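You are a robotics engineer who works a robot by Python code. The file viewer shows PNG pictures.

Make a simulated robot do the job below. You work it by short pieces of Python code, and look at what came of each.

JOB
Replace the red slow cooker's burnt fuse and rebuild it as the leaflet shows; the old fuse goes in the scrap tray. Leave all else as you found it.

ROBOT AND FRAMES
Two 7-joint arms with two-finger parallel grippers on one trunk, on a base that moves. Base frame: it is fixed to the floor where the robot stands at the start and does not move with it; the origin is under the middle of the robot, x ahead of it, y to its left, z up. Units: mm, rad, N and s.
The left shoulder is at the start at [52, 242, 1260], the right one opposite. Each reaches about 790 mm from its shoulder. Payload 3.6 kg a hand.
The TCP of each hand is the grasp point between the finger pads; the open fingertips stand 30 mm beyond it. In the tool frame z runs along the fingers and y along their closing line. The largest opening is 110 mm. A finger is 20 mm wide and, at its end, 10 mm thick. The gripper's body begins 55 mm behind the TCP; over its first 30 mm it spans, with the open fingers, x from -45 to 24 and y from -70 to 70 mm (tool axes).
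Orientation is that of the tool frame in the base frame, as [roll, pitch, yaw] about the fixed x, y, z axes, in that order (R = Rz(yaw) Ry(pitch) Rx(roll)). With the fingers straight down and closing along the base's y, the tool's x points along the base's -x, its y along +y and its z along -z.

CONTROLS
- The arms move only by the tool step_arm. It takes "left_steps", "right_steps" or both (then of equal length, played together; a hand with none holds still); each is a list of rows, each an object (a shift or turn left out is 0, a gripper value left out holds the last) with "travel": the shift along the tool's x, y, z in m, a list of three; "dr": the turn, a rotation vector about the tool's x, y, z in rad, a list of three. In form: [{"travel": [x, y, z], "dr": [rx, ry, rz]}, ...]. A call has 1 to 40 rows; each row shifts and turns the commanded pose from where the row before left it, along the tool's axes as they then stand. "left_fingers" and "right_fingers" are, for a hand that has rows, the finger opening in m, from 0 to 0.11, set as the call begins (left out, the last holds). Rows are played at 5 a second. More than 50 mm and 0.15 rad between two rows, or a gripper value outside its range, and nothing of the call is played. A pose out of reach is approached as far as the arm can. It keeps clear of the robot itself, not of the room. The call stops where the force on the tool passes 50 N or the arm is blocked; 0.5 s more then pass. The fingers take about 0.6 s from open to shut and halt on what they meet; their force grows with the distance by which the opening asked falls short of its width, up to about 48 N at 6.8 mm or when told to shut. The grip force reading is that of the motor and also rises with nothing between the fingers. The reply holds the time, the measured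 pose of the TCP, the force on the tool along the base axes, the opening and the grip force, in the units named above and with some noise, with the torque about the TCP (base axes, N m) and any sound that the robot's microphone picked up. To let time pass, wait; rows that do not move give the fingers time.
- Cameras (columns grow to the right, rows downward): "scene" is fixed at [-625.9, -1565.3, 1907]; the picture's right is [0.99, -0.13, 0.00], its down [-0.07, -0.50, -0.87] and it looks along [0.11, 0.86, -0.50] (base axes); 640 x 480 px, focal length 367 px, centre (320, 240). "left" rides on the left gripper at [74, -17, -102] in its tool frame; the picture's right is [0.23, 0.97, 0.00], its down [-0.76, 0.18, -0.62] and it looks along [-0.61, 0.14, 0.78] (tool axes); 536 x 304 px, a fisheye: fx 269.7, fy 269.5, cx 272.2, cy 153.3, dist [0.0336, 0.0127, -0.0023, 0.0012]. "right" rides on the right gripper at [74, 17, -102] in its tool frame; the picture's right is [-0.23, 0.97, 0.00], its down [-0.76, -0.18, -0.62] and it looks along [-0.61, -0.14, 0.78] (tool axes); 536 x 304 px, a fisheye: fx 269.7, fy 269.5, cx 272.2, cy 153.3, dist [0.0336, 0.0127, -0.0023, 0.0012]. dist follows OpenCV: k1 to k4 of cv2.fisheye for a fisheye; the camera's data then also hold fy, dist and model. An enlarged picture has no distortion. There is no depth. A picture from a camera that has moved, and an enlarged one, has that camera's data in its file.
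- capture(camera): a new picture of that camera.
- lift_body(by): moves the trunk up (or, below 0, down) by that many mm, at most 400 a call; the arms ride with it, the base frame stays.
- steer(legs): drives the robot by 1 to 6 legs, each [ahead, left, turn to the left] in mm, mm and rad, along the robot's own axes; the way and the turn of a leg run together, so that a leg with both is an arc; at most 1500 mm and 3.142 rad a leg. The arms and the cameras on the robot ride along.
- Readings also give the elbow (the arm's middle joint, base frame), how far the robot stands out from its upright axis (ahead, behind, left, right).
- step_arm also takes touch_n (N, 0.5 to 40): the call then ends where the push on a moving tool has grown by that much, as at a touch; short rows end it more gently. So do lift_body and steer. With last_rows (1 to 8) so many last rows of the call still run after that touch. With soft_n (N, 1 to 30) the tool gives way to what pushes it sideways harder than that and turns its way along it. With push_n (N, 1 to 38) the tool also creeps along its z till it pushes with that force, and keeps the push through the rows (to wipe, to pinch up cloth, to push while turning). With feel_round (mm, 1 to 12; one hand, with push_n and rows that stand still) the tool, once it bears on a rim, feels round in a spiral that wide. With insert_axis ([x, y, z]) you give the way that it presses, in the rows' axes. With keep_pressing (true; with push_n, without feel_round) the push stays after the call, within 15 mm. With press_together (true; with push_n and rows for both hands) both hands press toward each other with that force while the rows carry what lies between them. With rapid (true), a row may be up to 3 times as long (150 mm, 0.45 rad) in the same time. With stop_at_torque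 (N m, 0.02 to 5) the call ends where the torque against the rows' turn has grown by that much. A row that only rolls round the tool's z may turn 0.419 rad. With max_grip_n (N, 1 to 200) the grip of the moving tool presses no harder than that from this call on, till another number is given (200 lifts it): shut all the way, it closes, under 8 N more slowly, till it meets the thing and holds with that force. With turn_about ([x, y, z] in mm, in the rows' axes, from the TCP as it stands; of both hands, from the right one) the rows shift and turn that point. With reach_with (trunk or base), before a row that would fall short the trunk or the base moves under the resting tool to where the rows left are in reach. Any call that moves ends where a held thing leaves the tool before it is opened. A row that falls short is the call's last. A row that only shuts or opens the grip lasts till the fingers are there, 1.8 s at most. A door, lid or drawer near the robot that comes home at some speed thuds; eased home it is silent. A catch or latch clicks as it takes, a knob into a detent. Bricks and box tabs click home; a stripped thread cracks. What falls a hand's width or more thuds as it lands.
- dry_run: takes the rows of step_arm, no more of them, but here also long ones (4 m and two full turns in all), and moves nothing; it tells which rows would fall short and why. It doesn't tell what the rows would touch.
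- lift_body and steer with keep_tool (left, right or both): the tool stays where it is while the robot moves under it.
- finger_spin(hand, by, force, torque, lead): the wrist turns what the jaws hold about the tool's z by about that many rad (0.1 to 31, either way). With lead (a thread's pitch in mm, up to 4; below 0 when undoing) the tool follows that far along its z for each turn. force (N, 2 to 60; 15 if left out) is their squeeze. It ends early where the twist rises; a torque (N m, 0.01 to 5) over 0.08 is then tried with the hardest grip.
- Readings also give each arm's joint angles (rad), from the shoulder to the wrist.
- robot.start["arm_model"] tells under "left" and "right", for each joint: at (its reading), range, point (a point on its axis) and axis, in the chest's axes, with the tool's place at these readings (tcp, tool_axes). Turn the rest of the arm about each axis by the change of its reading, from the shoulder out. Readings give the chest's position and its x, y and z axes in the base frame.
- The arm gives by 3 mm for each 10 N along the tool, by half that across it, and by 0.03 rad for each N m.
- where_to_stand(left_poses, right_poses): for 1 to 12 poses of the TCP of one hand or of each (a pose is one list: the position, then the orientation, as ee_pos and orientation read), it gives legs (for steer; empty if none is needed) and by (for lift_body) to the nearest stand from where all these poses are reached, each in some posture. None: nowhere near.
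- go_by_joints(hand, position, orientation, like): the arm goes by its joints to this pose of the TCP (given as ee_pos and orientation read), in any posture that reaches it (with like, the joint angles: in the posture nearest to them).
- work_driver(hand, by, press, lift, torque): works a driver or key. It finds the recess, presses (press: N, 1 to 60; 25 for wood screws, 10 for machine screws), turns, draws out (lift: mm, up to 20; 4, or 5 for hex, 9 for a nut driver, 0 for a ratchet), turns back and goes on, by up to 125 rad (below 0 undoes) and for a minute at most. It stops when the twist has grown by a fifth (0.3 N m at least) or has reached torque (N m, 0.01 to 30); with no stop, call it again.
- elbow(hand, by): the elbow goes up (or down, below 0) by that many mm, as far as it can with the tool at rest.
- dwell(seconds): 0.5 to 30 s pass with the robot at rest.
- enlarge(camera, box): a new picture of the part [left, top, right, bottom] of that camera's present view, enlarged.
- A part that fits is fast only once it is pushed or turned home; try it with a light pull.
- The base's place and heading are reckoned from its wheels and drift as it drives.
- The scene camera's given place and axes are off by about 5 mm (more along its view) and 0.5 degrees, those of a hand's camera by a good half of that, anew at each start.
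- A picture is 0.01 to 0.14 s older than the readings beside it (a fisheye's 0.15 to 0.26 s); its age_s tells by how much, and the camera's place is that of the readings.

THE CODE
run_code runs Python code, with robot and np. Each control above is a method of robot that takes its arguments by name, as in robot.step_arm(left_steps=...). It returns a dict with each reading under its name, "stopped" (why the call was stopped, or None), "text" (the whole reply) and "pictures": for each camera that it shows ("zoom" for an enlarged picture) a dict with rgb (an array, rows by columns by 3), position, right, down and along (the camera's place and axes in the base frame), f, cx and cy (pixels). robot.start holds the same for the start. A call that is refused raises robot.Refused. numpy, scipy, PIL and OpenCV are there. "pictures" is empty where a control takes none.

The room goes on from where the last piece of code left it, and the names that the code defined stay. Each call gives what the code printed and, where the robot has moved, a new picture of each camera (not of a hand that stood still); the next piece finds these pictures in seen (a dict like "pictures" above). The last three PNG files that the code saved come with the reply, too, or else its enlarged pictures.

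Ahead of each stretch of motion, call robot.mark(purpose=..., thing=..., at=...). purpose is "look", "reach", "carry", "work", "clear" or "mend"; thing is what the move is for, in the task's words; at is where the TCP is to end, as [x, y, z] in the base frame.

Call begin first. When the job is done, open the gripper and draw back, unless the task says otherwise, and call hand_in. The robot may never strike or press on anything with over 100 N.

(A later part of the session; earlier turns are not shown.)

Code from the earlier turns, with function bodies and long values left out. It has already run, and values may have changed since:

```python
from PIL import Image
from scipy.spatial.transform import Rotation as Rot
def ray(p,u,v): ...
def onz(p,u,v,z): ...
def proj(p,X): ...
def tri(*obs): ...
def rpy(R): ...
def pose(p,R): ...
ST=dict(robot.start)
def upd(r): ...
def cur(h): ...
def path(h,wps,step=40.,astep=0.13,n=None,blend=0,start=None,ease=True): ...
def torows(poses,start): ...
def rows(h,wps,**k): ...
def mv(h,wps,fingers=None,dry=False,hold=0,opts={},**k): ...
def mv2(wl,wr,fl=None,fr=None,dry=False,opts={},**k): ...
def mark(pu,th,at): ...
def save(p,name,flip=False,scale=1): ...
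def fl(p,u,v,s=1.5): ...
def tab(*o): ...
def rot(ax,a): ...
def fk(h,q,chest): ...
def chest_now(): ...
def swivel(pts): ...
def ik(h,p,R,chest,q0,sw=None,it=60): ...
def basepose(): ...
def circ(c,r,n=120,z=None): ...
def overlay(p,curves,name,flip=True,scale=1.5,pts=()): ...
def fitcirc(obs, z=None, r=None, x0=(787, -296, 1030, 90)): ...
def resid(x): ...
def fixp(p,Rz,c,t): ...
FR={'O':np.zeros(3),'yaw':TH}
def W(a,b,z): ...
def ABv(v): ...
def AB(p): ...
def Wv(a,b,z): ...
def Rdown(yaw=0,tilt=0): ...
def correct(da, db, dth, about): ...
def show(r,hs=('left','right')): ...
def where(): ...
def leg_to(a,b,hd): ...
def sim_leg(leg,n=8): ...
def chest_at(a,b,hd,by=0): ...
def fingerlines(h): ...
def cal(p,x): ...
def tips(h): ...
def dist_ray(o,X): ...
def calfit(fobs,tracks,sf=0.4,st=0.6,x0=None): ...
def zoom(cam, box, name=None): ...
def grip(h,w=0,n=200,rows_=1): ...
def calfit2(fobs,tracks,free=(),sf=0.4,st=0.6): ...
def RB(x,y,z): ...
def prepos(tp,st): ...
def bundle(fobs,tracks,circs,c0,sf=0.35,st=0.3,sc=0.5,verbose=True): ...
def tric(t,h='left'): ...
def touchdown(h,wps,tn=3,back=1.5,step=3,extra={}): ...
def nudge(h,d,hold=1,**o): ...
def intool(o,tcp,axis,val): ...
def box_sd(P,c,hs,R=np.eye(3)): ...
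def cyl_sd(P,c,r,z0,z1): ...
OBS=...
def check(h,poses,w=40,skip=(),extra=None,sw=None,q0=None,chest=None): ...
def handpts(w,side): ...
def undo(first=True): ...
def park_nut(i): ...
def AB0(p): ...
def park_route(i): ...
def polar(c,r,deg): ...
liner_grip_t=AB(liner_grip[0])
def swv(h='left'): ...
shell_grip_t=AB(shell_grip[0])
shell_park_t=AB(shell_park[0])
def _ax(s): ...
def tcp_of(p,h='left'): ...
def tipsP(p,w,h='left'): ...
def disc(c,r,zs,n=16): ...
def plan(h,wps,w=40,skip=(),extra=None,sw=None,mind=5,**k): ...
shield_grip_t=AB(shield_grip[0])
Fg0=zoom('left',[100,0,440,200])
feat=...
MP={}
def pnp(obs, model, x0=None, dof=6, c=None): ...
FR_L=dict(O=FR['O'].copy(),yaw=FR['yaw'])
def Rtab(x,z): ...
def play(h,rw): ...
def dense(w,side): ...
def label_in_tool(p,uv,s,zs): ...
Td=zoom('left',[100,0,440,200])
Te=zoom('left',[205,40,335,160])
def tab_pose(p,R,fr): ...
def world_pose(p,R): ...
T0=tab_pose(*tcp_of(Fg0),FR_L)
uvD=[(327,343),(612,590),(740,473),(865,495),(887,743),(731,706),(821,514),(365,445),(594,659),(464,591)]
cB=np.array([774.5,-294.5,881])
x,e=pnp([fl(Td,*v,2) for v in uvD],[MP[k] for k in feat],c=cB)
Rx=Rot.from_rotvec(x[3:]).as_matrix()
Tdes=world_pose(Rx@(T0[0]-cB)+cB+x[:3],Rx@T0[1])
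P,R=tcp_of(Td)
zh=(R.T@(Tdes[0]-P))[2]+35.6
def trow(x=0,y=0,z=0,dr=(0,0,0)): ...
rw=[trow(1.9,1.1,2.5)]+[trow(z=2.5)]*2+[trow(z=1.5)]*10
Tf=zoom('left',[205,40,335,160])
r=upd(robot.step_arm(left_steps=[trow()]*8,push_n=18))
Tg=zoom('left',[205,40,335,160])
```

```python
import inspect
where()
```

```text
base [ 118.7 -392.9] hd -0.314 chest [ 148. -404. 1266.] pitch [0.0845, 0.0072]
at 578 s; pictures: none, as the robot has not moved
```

```python
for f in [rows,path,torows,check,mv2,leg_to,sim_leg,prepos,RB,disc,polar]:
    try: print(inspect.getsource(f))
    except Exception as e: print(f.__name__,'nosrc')
print(OBS.keys())
print(ST)
pl=robot.capture(camera='left')['pictures']['left'];save(pl,'l.png',True,2)
ps=robot.capture(camera='scene')['pictures']['scene']
print(proj(ps,W(650,-400,900)))
```

```text
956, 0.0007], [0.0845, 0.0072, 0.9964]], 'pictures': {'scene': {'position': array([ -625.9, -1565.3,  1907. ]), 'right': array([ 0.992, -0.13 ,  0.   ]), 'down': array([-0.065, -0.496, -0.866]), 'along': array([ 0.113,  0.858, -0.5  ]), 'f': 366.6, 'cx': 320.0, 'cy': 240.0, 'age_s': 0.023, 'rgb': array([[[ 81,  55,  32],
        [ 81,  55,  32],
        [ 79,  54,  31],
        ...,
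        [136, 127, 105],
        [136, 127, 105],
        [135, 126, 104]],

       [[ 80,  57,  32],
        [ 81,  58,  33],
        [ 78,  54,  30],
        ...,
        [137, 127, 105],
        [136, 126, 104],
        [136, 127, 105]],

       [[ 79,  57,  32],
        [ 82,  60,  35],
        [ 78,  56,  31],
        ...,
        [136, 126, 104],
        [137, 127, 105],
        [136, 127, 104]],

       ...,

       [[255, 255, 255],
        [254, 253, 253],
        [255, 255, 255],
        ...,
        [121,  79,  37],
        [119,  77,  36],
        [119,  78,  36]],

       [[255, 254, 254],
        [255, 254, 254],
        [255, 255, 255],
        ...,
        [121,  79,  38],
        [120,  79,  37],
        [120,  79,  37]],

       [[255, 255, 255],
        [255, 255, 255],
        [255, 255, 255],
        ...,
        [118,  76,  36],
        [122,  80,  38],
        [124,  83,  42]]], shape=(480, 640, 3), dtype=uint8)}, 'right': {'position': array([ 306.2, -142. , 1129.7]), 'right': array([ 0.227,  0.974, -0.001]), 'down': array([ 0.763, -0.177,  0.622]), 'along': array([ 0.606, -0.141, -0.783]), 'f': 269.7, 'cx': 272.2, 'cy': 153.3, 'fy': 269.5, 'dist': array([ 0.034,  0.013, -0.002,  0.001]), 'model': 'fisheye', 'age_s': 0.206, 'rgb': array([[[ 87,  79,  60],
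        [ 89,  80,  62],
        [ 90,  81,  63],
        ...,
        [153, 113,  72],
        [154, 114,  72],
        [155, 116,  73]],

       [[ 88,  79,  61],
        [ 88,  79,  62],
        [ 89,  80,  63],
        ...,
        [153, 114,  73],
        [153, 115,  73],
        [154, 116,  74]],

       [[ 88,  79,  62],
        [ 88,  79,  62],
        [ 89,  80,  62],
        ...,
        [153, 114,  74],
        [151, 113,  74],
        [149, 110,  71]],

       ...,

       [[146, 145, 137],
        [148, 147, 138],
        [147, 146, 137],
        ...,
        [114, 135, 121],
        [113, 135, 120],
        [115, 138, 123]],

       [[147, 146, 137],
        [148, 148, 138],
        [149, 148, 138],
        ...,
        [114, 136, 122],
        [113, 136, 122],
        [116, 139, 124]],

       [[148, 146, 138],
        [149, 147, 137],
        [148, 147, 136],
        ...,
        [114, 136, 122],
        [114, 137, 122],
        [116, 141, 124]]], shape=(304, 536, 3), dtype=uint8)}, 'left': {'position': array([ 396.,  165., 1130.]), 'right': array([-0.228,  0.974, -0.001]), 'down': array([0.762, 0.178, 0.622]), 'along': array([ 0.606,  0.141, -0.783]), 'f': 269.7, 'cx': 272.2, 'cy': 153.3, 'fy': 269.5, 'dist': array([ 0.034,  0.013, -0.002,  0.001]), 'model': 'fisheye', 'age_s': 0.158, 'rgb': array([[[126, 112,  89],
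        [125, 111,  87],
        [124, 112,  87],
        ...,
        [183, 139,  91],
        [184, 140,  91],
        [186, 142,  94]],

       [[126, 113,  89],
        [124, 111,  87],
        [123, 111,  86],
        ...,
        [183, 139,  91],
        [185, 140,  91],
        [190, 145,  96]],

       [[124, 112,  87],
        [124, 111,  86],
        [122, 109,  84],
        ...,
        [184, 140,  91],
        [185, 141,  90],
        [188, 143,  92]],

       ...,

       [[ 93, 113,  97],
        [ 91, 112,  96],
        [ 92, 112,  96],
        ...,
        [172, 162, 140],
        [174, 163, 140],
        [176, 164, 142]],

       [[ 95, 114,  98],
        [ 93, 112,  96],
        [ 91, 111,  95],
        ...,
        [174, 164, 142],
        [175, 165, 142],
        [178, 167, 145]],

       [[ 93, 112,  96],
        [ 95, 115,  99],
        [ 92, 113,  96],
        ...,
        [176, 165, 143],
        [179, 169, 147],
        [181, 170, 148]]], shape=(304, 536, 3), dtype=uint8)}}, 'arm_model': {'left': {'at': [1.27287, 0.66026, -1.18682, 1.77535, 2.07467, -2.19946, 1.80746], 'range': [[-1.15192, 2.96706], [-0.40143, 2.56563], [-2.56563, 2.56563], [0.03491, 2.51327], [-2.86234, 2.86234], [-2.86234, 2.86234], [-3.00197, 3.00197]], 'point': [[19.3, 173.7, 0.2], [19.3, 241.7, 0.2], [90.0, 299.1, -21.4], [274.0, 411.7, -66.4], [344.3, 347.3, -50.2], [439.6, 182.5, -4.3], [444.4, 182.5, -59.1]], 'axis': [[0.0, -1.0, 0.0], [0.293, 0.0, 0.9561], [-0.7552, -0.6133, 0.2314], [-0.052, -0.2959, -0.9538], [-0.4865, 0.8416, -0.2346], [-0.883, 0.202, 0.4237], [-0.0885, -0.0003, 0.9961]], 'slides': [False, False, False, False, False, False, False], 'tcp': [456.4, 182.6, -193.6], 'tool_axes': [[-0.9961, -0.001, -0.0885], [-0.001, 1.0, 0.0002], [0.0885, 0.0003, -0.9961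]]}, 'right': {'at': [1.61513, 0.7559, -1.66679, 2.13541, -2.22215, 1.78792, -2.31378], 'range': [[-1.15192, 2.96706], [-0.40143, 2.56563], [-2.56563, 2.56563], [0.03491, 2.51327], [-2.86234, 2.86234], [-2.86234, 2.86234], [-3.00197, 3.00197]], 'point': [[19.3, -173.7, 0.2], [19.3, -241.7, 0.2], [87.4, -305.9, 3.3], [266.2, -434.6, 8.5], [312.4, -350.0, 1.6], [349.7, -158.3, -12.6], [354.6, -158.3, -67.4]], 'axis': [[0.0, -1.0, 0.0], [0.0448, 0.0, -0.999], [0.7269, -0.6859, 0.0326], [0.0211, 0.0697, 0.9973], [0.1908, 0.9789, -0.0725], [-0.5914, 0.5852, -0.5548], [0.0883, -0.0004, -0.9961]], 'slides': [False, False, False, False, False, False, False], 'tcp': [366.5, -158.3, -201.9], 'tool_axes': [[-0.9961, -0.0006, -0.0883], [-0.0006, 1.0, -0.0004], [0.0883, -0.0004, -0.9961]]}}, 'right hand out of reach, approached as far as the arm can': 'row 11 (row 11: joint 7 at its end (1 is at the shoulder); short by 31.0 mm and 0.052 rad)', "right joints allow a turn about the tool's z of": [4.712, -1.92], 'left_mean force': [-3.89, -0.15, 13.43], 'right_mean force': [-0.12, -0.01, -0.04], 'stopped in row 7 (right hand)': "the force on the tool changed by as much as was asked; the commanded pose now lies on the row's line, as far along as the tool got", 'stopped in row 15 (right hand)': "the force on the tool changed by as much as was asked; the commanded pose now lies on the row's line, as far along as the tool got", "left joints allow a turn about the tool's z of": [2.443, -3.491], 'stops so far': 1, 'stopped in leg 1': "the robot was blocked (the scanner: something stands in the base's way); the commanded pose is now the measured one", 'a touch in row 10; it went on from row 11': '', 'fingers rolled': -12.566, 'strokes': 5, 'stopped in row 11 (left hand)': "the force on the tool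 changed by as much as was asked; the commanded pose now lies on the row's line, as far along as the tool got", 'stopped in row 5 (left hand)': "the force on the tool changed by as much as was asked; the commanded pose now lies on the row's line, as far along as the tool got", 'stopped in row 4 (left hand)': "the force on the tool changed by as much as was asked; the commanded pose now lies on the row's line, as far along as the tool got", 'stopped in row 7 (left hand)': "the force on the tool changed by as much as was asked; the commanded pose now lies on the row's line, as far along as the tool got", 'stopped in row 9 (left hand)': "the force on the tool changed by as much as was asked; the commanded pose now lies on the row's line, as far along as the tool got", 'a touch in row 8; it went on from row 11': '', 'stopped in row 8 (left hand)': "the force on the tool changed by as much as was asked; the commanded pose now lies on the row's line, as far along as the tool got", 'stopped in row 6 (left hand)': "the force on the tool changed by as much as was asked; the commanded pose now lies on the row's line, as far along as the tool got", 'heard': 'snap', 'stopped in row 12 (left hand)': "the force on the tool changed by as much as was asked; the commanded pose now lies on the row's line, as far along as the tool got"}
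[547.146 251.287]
at 578 s; pictures: l.png
```

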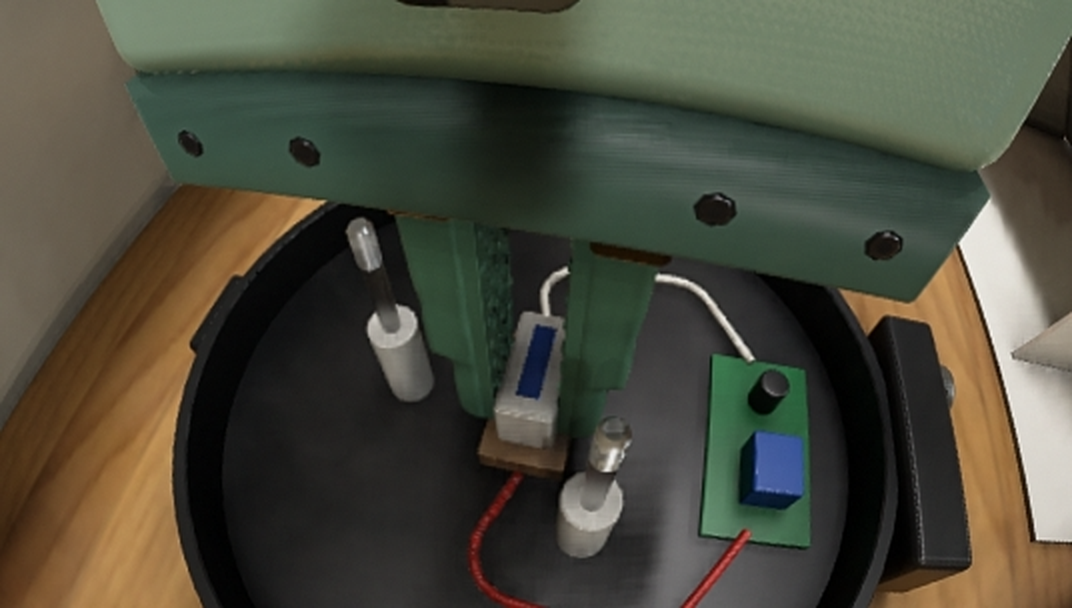

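```python
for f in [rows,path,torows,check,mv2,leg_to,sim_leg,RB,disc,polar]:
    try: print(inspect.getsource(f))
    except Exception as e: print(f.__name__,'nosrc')
print(list(OBS.keys()))
print(AB(cur('left')[0]),ABv(ST['left_contact_force']),ST['left_grip_width'],ST['left_joint angles'],AB(ST['left_elbow']))
print(shield_grip_t, shell_grip_t, shell_park_t, liner_grip_t)
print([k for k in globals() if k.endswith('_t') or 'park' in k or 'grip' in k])
p=zoom('left',[200,40,340,180]);save(p,'z.png',True,1.5)
```

```text
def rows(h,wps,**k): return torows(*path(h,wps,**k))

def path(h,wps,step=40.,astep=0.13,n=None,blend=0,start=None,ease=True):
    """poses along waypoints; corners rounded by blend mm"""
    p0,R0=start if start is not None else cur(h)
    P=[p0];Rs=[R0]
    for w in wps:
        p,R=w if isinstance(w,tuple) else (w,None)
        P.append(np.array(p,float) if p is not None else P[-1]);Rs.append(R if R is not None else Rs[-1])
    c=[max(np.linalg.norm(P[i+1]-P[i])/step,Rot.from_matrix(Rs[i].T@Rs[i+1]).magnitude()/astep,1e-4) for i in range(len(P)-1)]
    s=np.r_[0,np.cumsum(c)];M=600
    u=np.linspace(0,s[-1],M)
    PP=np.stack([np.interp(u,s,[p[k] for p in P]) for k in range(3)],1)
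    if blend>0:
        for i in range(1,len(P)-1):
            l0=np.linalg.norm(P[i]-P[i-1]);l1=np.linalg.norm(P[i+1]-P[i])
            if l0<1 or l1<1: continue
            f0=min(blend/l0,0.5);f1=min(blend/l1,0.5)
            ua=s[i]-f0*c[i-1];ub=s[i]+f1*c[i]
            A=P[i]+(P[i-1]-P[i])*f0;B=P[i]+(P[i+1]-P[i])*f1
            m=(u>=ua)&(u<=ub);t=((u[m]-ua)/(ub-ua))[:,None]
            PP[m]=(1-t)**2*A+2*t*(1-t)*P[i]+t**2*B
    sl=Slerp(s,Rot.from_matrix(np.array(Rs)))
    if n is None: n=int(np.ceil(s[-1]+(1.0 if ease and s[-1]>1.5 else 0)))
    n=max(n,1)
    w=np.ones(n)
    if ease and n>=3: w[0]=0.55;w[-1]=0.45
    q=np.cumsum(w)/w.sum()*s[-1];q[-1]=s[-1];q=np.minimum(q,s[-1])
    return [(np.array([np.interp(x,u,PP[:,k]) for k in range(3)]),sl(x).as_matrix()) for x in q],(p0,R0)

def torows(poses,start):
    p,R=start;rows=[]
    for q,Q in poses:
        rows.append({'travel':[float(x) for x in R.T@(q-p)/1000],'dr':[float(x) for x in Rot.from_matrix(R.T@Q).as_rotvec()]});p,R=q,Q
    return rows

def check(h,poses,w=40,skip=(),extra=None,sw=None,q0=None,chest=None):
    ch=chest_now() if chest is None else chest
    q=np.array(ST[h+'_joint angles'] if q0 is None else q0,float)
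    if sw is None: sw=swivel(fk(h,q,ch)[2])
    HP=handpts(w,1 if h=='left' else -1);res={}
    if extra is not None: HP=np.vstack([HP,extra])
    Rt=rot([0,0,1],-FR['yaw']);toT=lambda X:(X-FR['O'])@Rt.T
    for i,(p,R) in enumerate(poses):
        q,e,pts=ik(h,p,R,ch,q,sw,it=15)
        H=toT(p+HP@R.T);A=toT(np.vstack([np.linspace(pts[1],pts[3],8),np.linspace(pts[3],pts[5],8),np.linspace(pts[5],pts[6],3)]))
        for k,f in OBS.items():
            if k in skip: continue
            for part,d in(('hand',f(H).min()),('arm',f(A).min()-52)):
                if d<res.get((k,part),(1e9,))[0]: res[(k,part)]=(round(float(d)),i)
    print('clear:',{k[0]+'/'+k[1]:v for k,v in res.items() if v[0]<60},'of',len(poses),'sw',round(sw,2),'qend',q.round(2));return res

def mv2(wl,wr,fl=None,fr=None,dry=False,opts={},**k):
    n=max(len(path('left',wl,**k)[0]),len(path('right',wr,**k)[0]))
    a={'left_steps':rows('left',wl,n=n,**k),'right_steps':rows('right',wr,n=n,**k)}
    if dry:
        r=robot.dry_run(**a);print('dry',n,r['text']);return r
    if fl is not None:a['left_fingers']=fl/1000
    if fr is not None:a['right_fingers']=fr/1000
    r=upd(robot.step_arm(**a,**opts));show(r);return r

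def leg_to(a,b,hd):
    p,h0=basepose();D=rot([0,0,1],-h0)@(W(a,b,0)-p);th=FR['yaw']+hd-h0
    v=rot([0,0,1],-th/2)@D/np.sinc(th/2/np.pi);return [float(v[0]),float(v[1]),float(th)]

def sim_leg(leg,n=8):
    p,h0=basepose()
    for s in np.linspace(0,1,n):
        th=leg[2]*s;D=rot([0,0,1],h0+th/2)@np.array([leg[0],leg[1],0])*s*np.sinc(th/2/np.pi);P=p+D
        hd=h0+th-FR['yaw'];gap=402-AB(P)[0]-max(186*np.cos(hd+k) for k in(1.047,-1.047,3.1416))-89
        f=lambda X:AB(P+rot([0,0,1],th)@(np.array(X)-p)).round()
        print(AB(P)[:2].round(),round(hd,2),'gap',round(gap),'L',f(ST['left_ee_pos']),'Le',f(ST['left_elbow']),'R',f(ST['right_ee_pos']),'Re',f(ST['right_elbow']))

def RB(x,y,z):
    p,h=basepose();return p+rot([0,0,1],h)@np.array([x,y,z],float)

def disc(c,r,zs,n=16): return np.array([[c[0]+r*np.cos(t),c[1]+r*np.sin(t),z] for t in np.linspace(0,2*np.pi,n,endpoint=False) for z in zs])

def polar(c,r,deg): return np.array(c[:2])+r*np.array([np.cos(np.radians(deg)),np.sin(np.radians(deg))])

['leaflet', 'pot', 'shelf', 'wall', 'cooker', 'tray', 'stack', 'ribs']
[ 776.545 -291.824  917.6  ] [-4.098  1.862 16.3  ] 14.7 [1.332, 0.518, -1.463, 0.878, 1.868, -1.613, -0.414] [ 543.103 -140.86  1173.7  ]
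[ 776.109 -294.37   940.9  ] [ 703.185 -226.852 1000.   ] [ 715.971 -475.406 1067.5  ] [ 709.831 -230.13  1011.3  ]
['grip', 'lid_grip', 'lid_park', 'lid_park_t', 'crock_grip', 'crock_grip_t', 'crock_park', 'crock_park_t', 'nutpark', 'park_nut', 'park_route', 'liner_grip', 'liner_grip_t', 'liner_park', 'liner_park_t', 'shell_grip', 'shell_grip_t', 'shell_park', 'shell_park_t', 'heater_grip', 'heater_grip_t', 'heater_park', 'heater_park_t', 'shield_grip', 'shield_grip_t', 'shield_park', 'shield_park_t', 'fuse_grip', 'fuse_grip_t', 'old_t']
at 578 s; pictures: z.png
```

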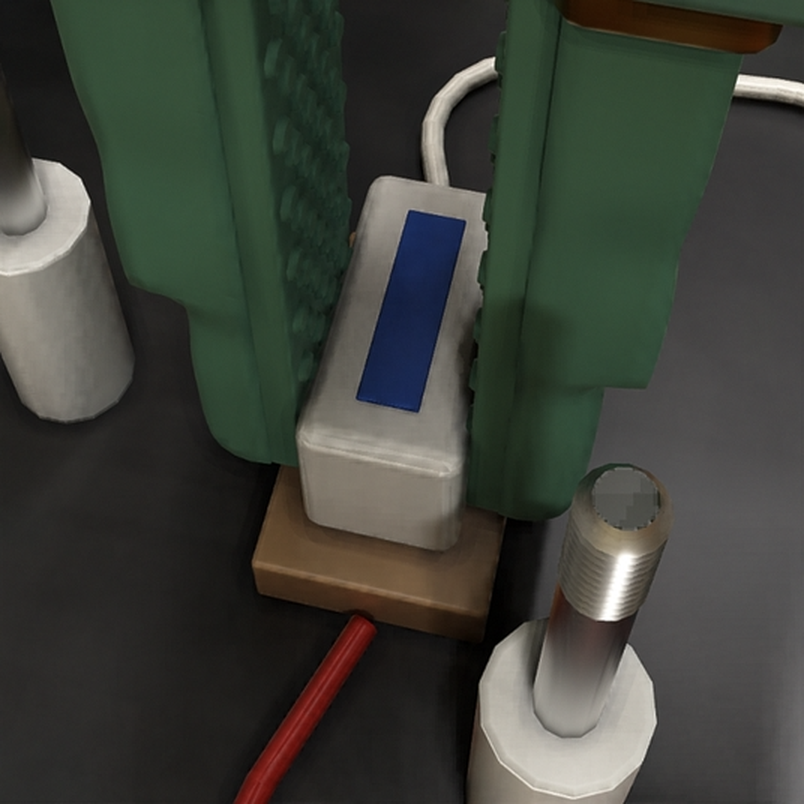

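```python
mark('work','new fuse',W(776.5,-291.8,918.5))
r=nudge('left',(0,0,5.3),hold=2)
print(ABv(r['left_mean force']))
```

```text
t 578.9 stopped: None
  left abz [ 776.5 -291.8  917.6] zax [ 0.001  0.002 -1.   ] yax [1.    0.    0.001] F [-1.2 -0.9  6. ] M [0.04 0.06 0.08] w 14.7 gf 33.6 elb [ 541. -137. 1176.] q [ 1.33  0.53 -1.46  0.9   1.86 -1.61 -0.4 ]
  | left joints allow a turn about the tool's z of: [2.618, -3.491]
  | stops so far: 1
[-1.381 -1.041  5.74 ]
at 579 s; pictures: scene
```

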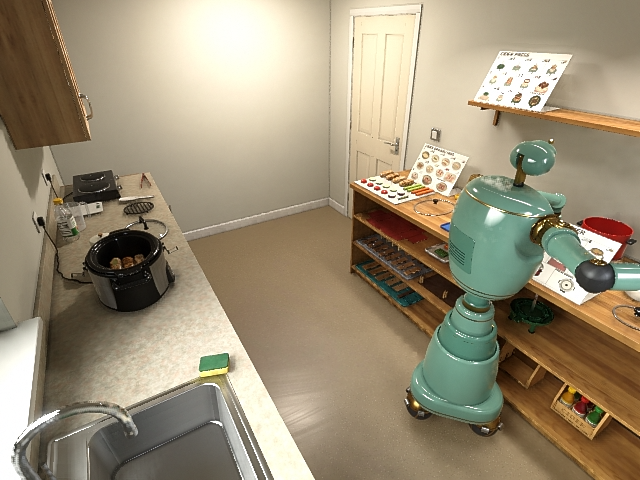

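```python
r=nudge('left',(0,0,4.2),hold=2)
print(ABv(r['left_mean force']))
p=zoom('left',[200,40,340,180]);save(p,'z.png',True,1.0)
```

```text
t 579.6 stopped: None
  left abz [ 776.5 -291.8  917.6] zax [-0.001  0.002 -1.   ] yax [ 1.     0.    -0.001] F [-0.7 -0.  -2.9] M [0.04 0.02 0.05] w 14.7 gf 33.6 elb [ 541. -137. 1176.] q [ 1.33  0.53 -1.46  0.9   1.87 -1.62 -0.4 ]
  | left joints allow a turn about the tool's z of: [2.618, -3.491]
  | stops so far: 1
[-0.989  0.662 -1.2  ]
at 580 s; pictures: scene, z.png
```

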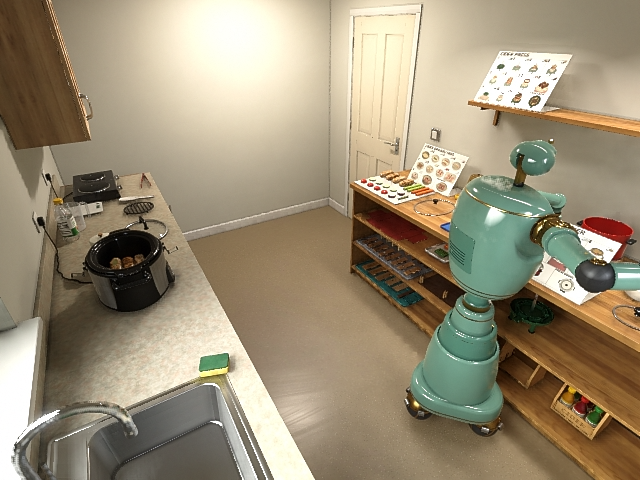

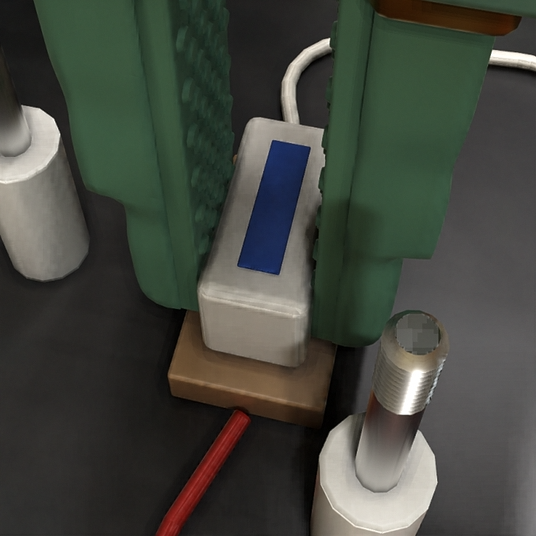

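```python
p0,R0=cur('left')
wps=[(W(776.5,-291.8,980),R0),(W(765,-285,1025),Rdown(0.0))]
ok=plan('left',wps,24,skip=('cooker',),blend=8)
if ok:
    mark('clear','new fuse',wps[-1][0])
    grip('left',23)
    r=mv('left',wps,blend=8,hold=2)
    B1=zoom('left',[136,0,436,300]);save(B1,'z.png',True,1.5)
```

```text
clear: {'stack/hand': (47, 8)} of 15 sw -0.07 qend [ 1.51  0.67 -1.48  1.16  2.06 -1.86  1.39]
15 every row is in reach
t 580.2 stopped: None
  left abz [ 776.1 -291.9  918.7] zax [-0.001  0.003 -1.   ] yax [ 1.    -0.009 -0.001] F [0.  0.  0.4] M [0. 0. 0.] w 22.8 gf 0.1 elb [ 545. -136. 1178.] q [ 1.33  0.53 -1.46  0.9   1.87 -1.62 -0.41]
  | left joints allow a turn about the tool's z of: [2.618, -3.491]
  | stops so far: 1
t 583.7 stopped: None
  left abz [ 767.  -284.4 1024.4] zax [ 0.002 -0.001 -1.   ] yax [-0.     1.    -0.001] F [-0.5  0.6 -0.4] M [-0.    0.02 -0.01] w 22.8 gf 0.0 elb [ 547. -100. 1248.] q [ 1.6   0.66 -1.64  1.15  2.11 -1.75  1.34]
  | left joints allow a turn about the tool's z of: [4.538, -1.745]
  | stops so far: 1
at 584 s; pictures: scene, left, z.png
```

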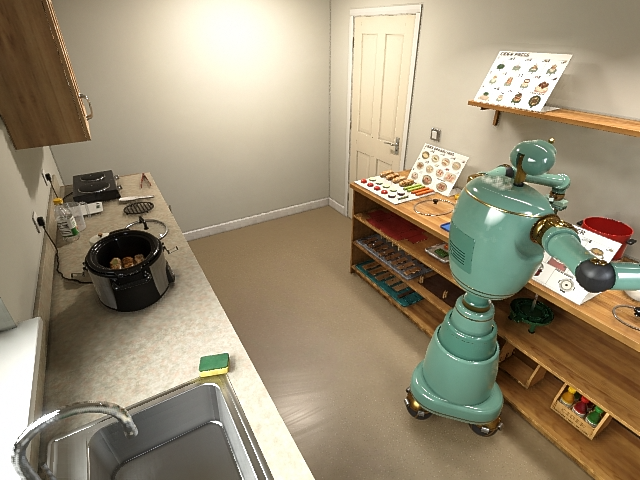

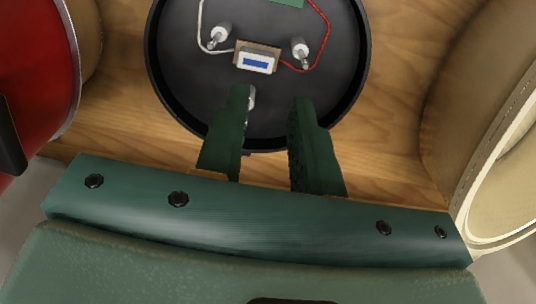

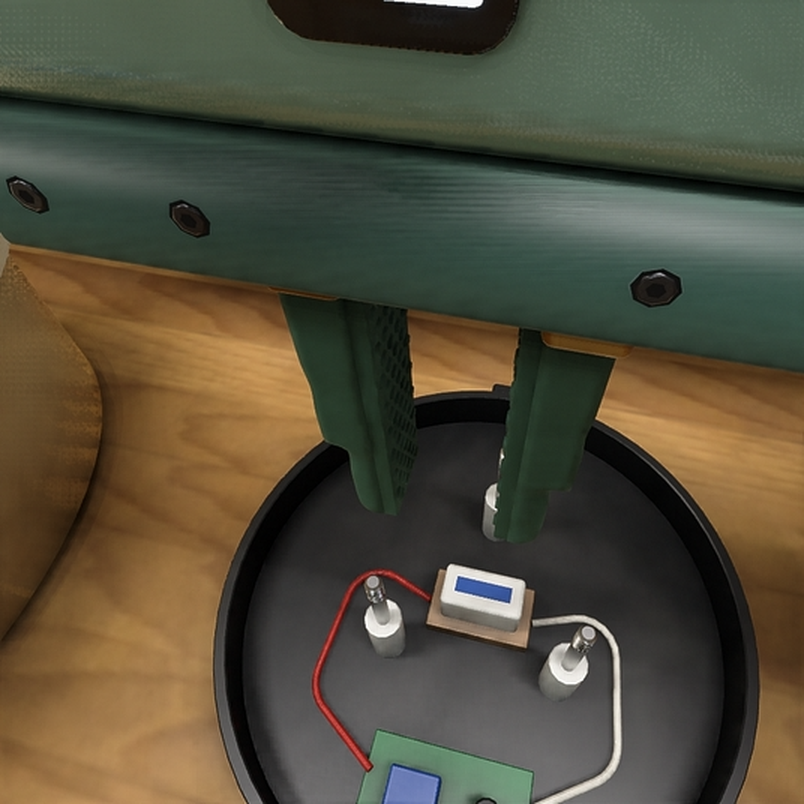

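```python
B1z=zoom('left',[195,0,335,120]);save(B1z,'z.png',True,2)
print(B1z['rgb'].shape)
studs=[(815,-294),(754.5,-260),(754.5,-329.5)]
overlay(B1z,[circ((*s,941.5),2,20) for s in studs]+[circ((*s,905),7.5,40) for s in studs],'o.png',scale=2)
overlay(B1,[circ((775,-295,901),100),circ((775,-295,901),106)],'o2.png',scale=1.5)
```

```text
(536, 536, 3)
at 584 s; pictures: z.png, o.png, o2.png
```

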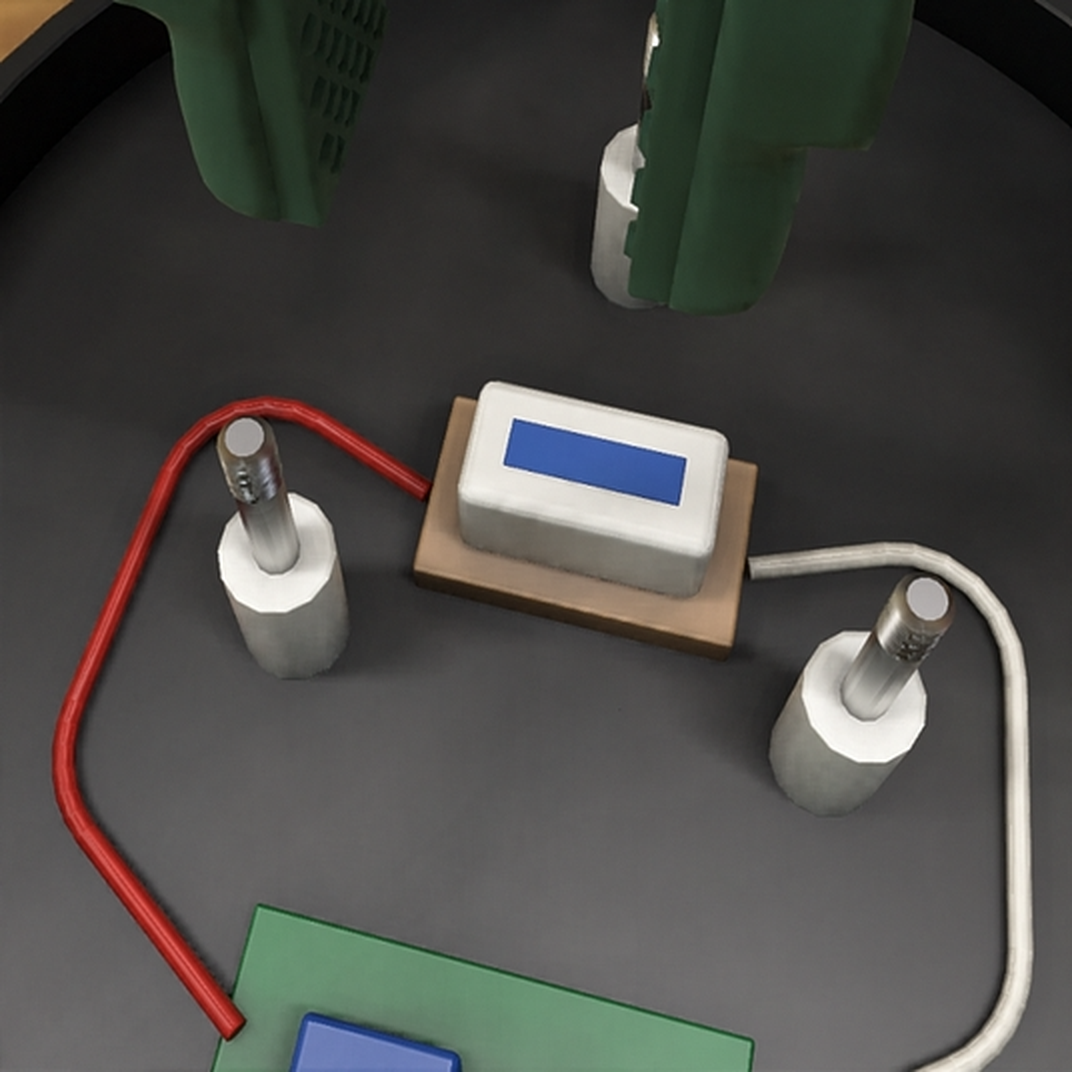

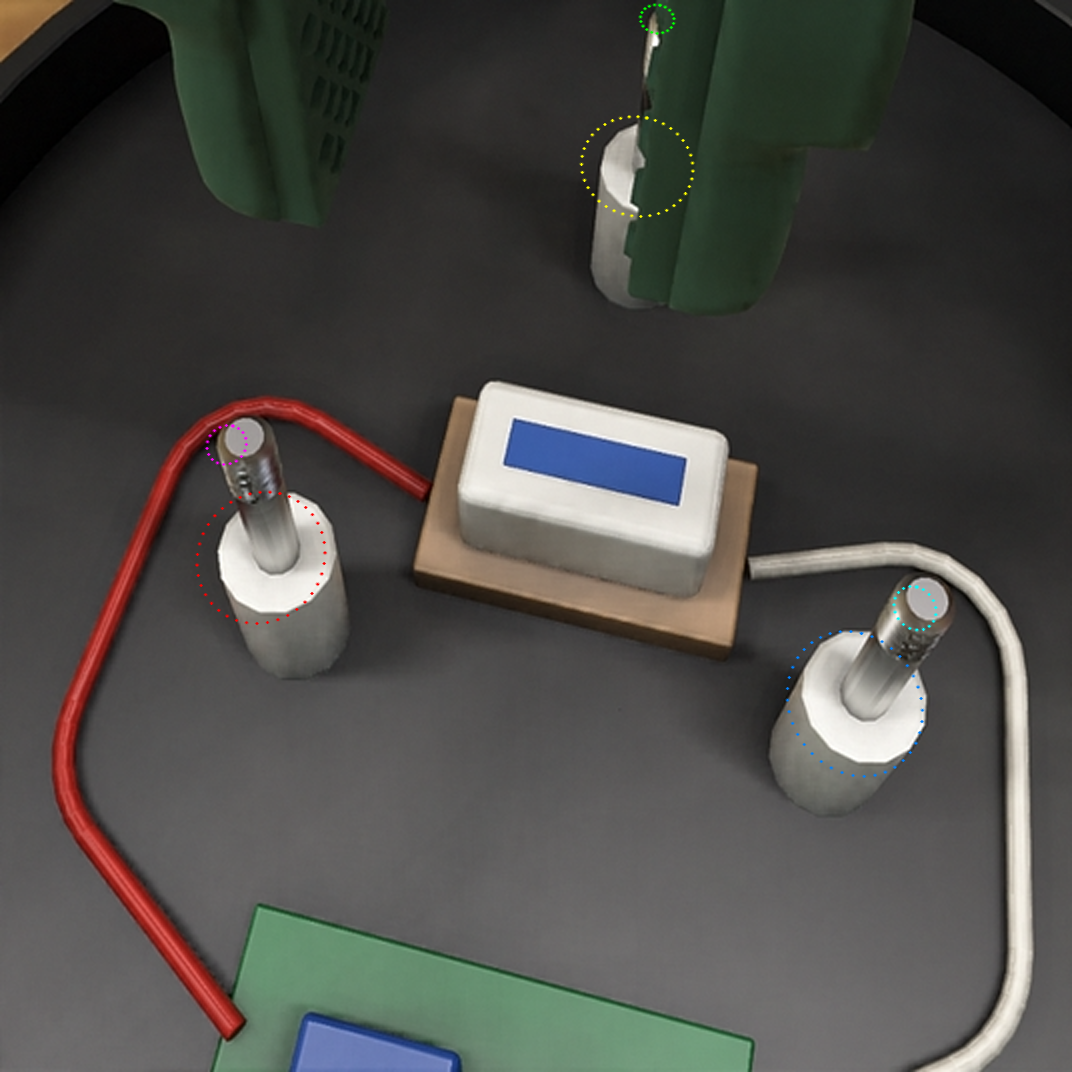

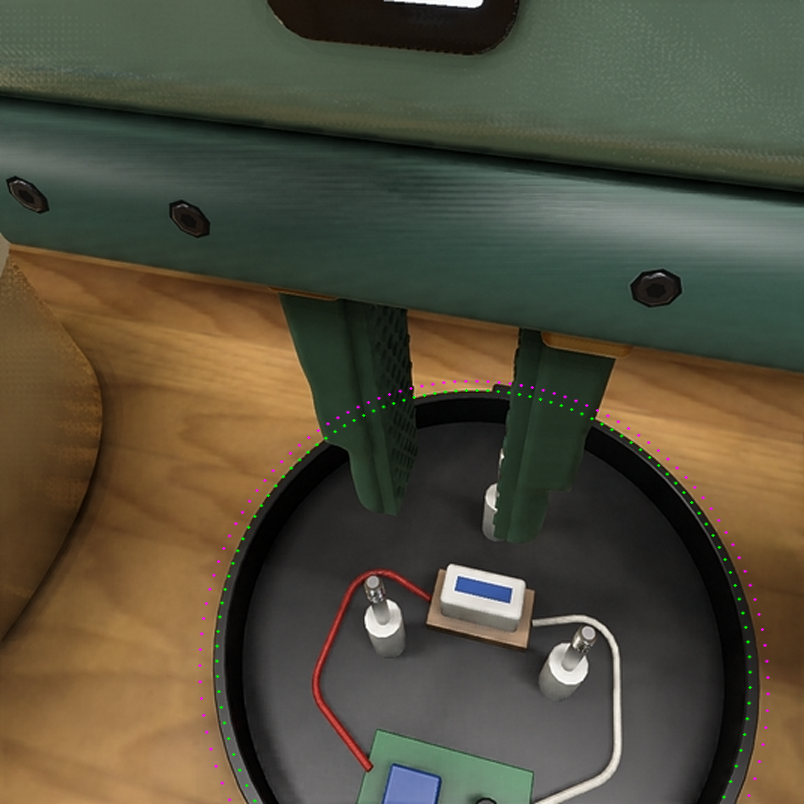

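```python
tL=AB(onz(*fl(B1z,244,438,2),941.5));tR=AB(onz(*fl(B1z,927,598,2),941.5))
sL=AB(onz(*fl(B1z,277,552,2),905));sR=AB(onz(*fl(B1z,864,697,2),905))
print(tL,tR,np.linalg.norm(tL-tR));print(sL,sR,np.linalg.norm(sL-sR))
def centre_from(L,R):
    m=(L+R)[:2]/2;d=(L-R)[:2];d/=np.linalg.norm(d);n=np.array([d[1],-d[0]]);return m+20*n,np.degrees(np.arctan2(n[1],n[0]))
print(centre_from(tL,tR),centre_from(sL,sR))
for n in ['Sg','Sg2','Sp_']:
    p=globals()[n];print(n,type(p),p['rgb'].shape if 'rgb' in p else p.keys(), tab_pose(*tcp_of(p),FR_L)[0].round(1))
ims=[np.array(Image.fromarray(globals()[n]['rgb']).rotate(180).resize((536,536))) for n in ['Sg','Sg2','Sp_']]
Image.fromarray(np.hstack(ims)).save('z.png')
```

```text
[ 755.57  -261.504  941.5  ] [ 755.7   -330.555  941.5  ] 69.0515830558735
[ 755.398 -261.675  905.   ] [ 755.282 -330.464  905.   ] 68.78836995289893
(array([ 775.635, -295.992]), np.float64(0.10834861832578518)) (array([ 775.34 , -296.103]), np.float64(-0.09694171237181749))
Sg <class 'dict'> (536, 536, 3) [ 775.4 -295.7  940.3]
Sg2 <class 'dict'> (536, 536, 3) [ 775.5 -297.2  985. ]
Sp_ <class 'dict'> (536, 536, 3) [ 534.  -178.3  915. ]
at 584 s; pictures: z.png
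```

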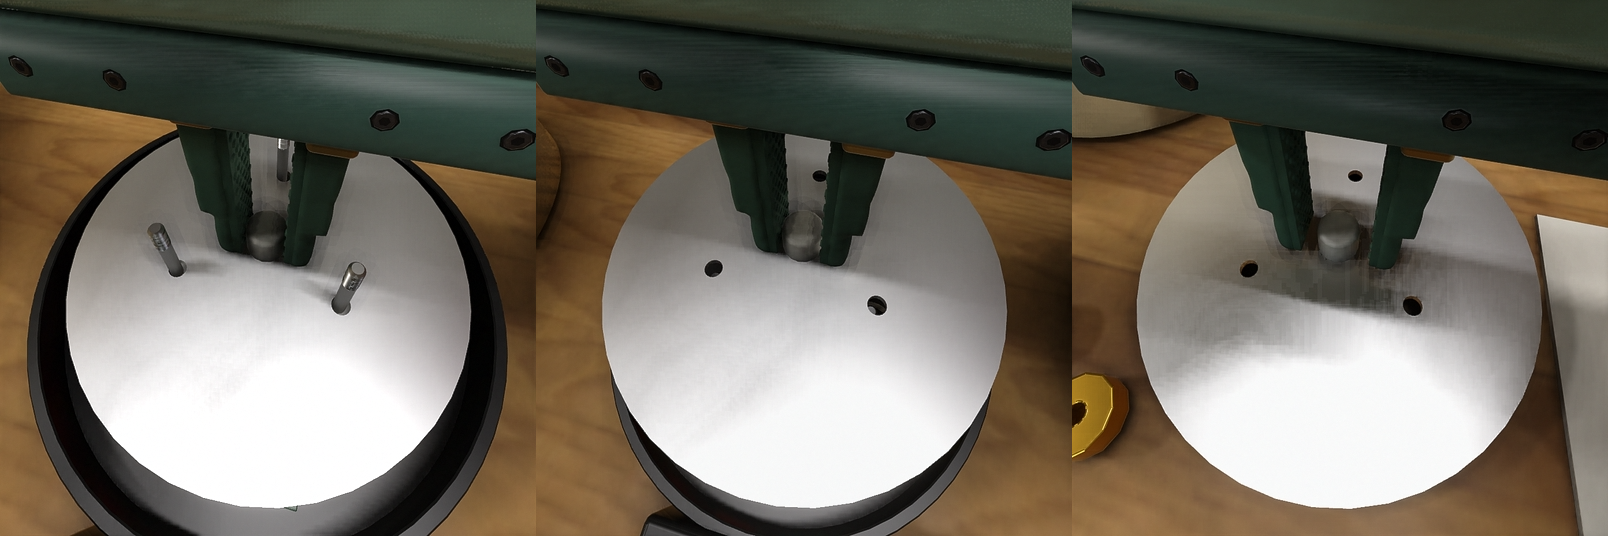

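```python
CK=np.array([775.5,-296.0]);STUD=[polar(CK,40,d) for d in (0,120,240)]
R0y=Rdown(0)
wps=[(W(640,-195,1065),R0y),(W(545,-178,1040),R0y),(W(534.2,-178.2,945),R0y)]
ok=plan('left',wps,30,blend=50)
print(ok)
```

```text
clear: {'leaflet/hand': (24, 5), 'leaflet/arm': (49, 9), 'pot/hand': (45, 8), 'cooker/hand': (55, 0)} of 10 sw 0.06 qend [ 0.98  1.32 -1.31  2.23  1.68 -1.62  1.72]
10 every row is in reach
True
at 584 s; pictures: scene
```

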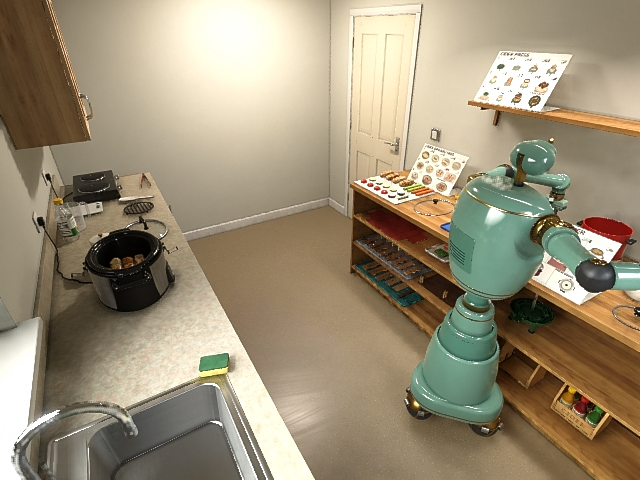

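```python
mark('reach','shield',W(534.2,-178.2,914.5))
r=mv('left',wps,fingers=32,blend=50,hold=2)
S3=zoom('left',[136,0,436,300]);
cs=(534.3,-178.0)
overlay(S3,[circ((*cs,881.2),85)]+[circ((*polar(cs,40,d),881.2),3.75,24) for d in (0,120,240)]+[circ((*cs,894),9,30)],'o.png',scale=2)
```

```text
t 586.5 stopped: None
  left abz [ 531.1 -178.   945.2] zax [-0.004 -0.004 -1.   ] yax [-0.002  1.    -0.004] F [ 0.9  0.1 -0.4] M [-0.01  0.    0.  ] w 32.0 gf 0.0 elb [ 428.   73. 1237.] q [ 1.45  1.32 -1.83  2.23  1.66 -1.47  1.7 ]
  | left joints allow a turn about the tool's z of: [4.712, -1.222]
  | stops so far: 1
at 587 s; pictures: scene, left, o.png
```

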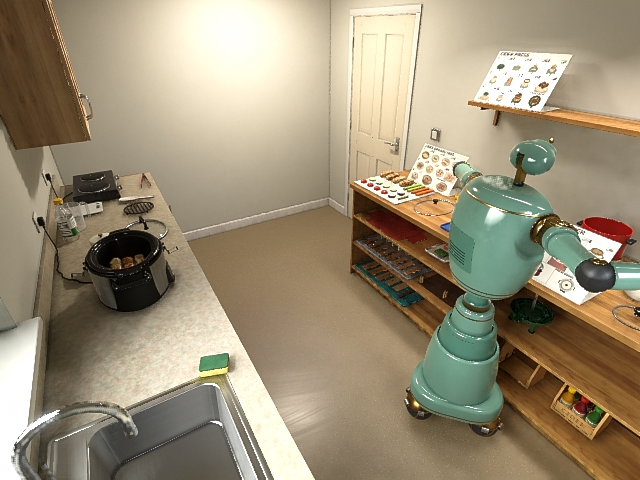

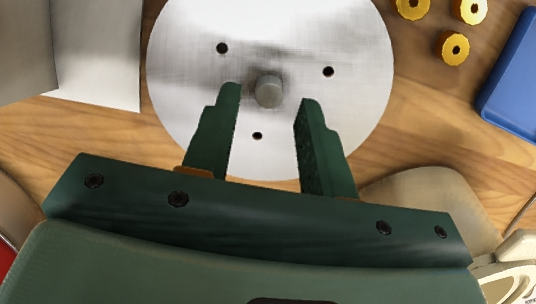

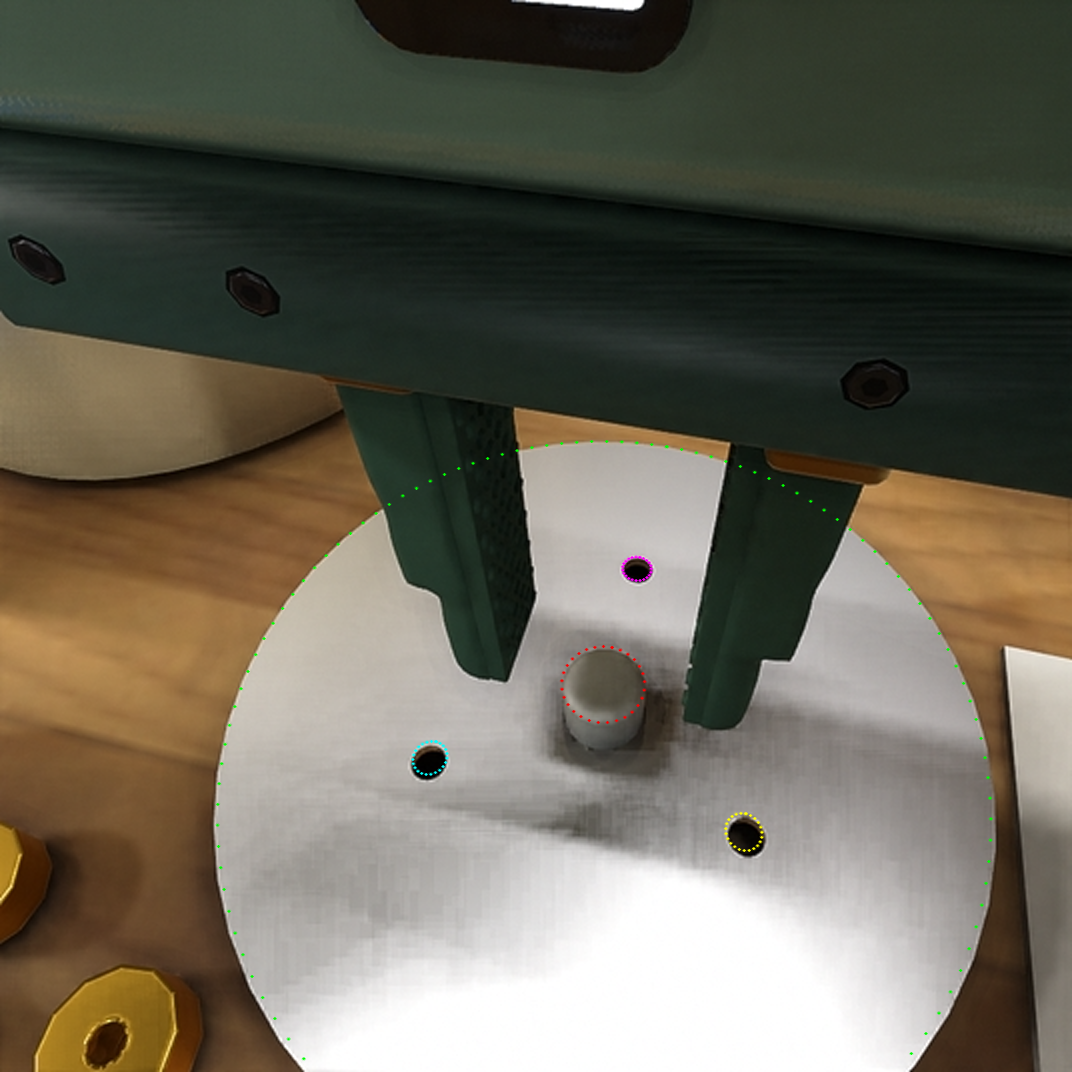

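```python
r=mv('left',[(W(534.0,-178.1,914.5),R0y)],step=15,hold=1)
r=grip('left',0,200)
S4=zoom('left',[136,0,436,300]);save(S4,'z.png',True,2)
```

```text
t 587.7 stopped: None
  left abz [ 534.5 -178.5  914.6] zax [-0.004 -0.004 -1.   ] yax [-0.002  1.    -0.004] F [ 0.1 -0.   0.7] M [ 0.01  0.02 -0.03] w 32.0 gf 0.2 elb [ 435.   63. 1226.] q [ 1.38  1.28 -1.85  2.16  1.58 -1.39  1.67]
  | left joints allow a turn about the tool's z of: [4.538, -1.222]
  | stops so far: 1
t 588.3 stopped: None
  left abz [ 534.5 -179.   914.3] zax [-0.001  0.002 -1.   ] yax [0.001 1.    0.002] F [-0.4 -0.4 -0.9] M [ 0.03 -0.05  0.  ] w 16.7 gf 48.1 elb [ 437.   64. 1228.] q [ 1.38  1.28 -1.85  2.17  1.57 -1.4   1.69]
  | left joints allow a turn about the tool's z of: [4.538, -1.222]
  | stops so far: 1
at 588 s; pictures: scene, left, z.png
```

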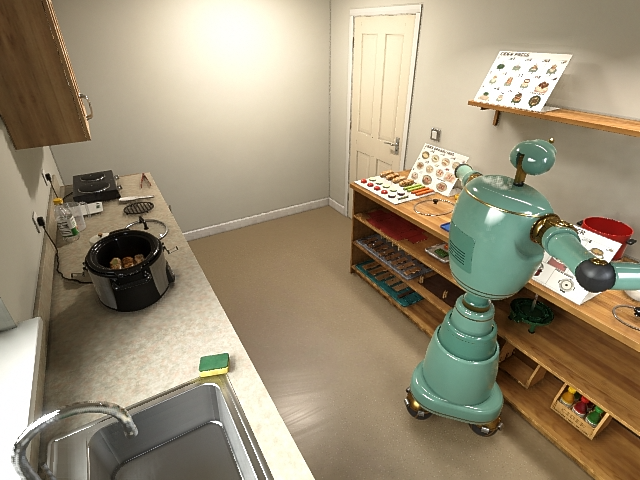

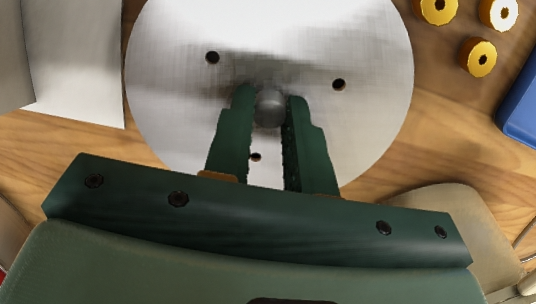

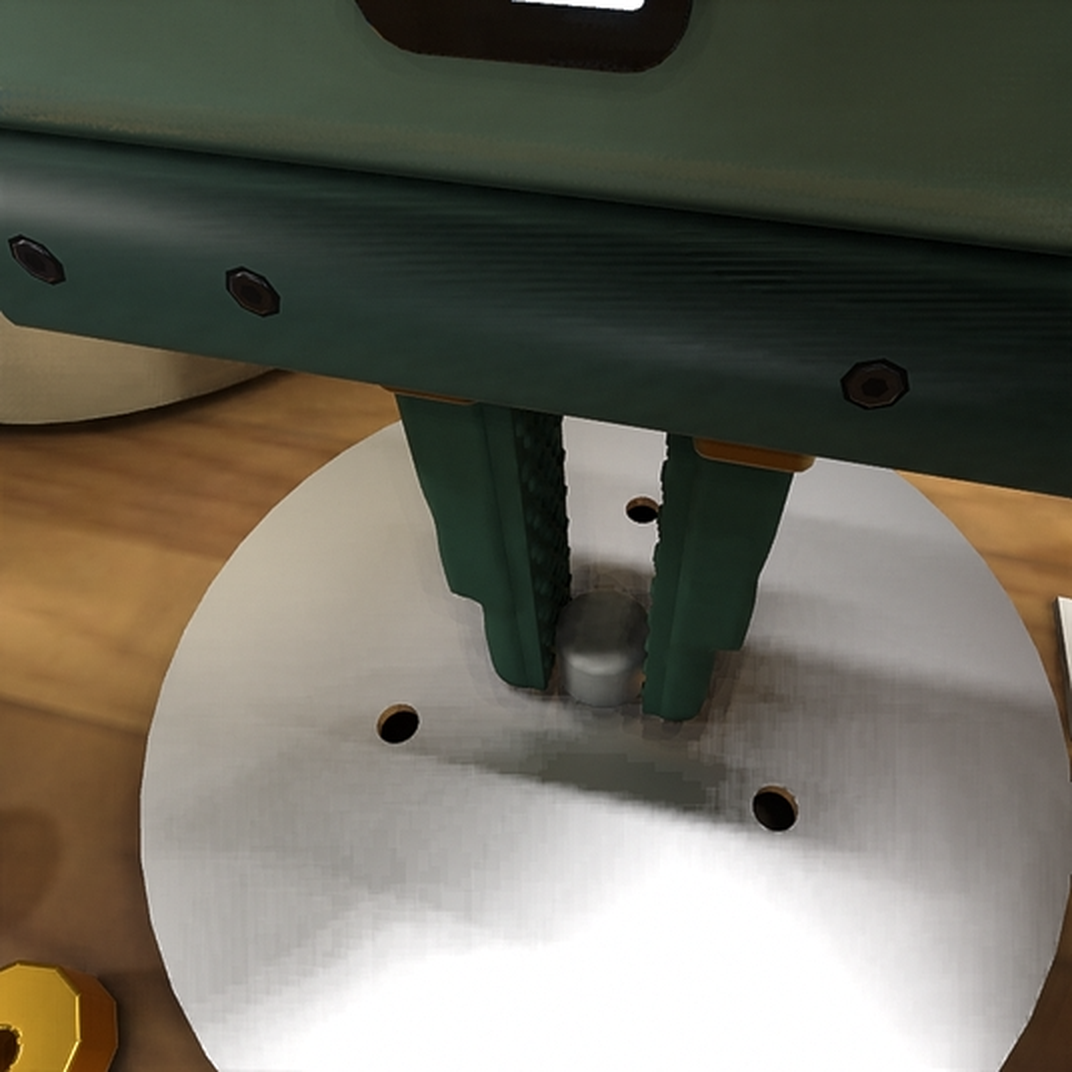

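```python
tc=cur('left')
H=[intool(fl(S4,u,v,2),tc,2,33.2) for u,v in((642,510),(398,723),(775,808))]
print(np.round(H,1),np.mean(H,0).round(2))
ex=disc((0,0),85,(33,36),24)
wps=[(W(534.3,-178.5,1040),R0y),(W(630,-190,1085),R0y),(W(765,-290,1050),R0y),(W(775.5,-296,1020),R0y),(W(775.5,-296,984),R0y)]
ok=plan('left',wps,17,extra=ex,blend=45,skip=('cooker',));print(ok)
```

```text
[[-39.5   0.1  33.2]
 [ 21.2  34.5  33.2]
 [ 20.8 -35.4  33.2]] [ 0.84 -0.27 33.2 ]
clear: {'leaflet/hand': (25, 4), 'leaflet/arm': (48, 0), 'pot/hand': (28, 4), 'stack/hand': (50, 10)} of 13 sw 0.24 qend [ 1.61  0.56 -1.83  1.01  2.15 -1.56  1.2 ]
13 every row is in reach
True
at 588 s; pictures: scene
```

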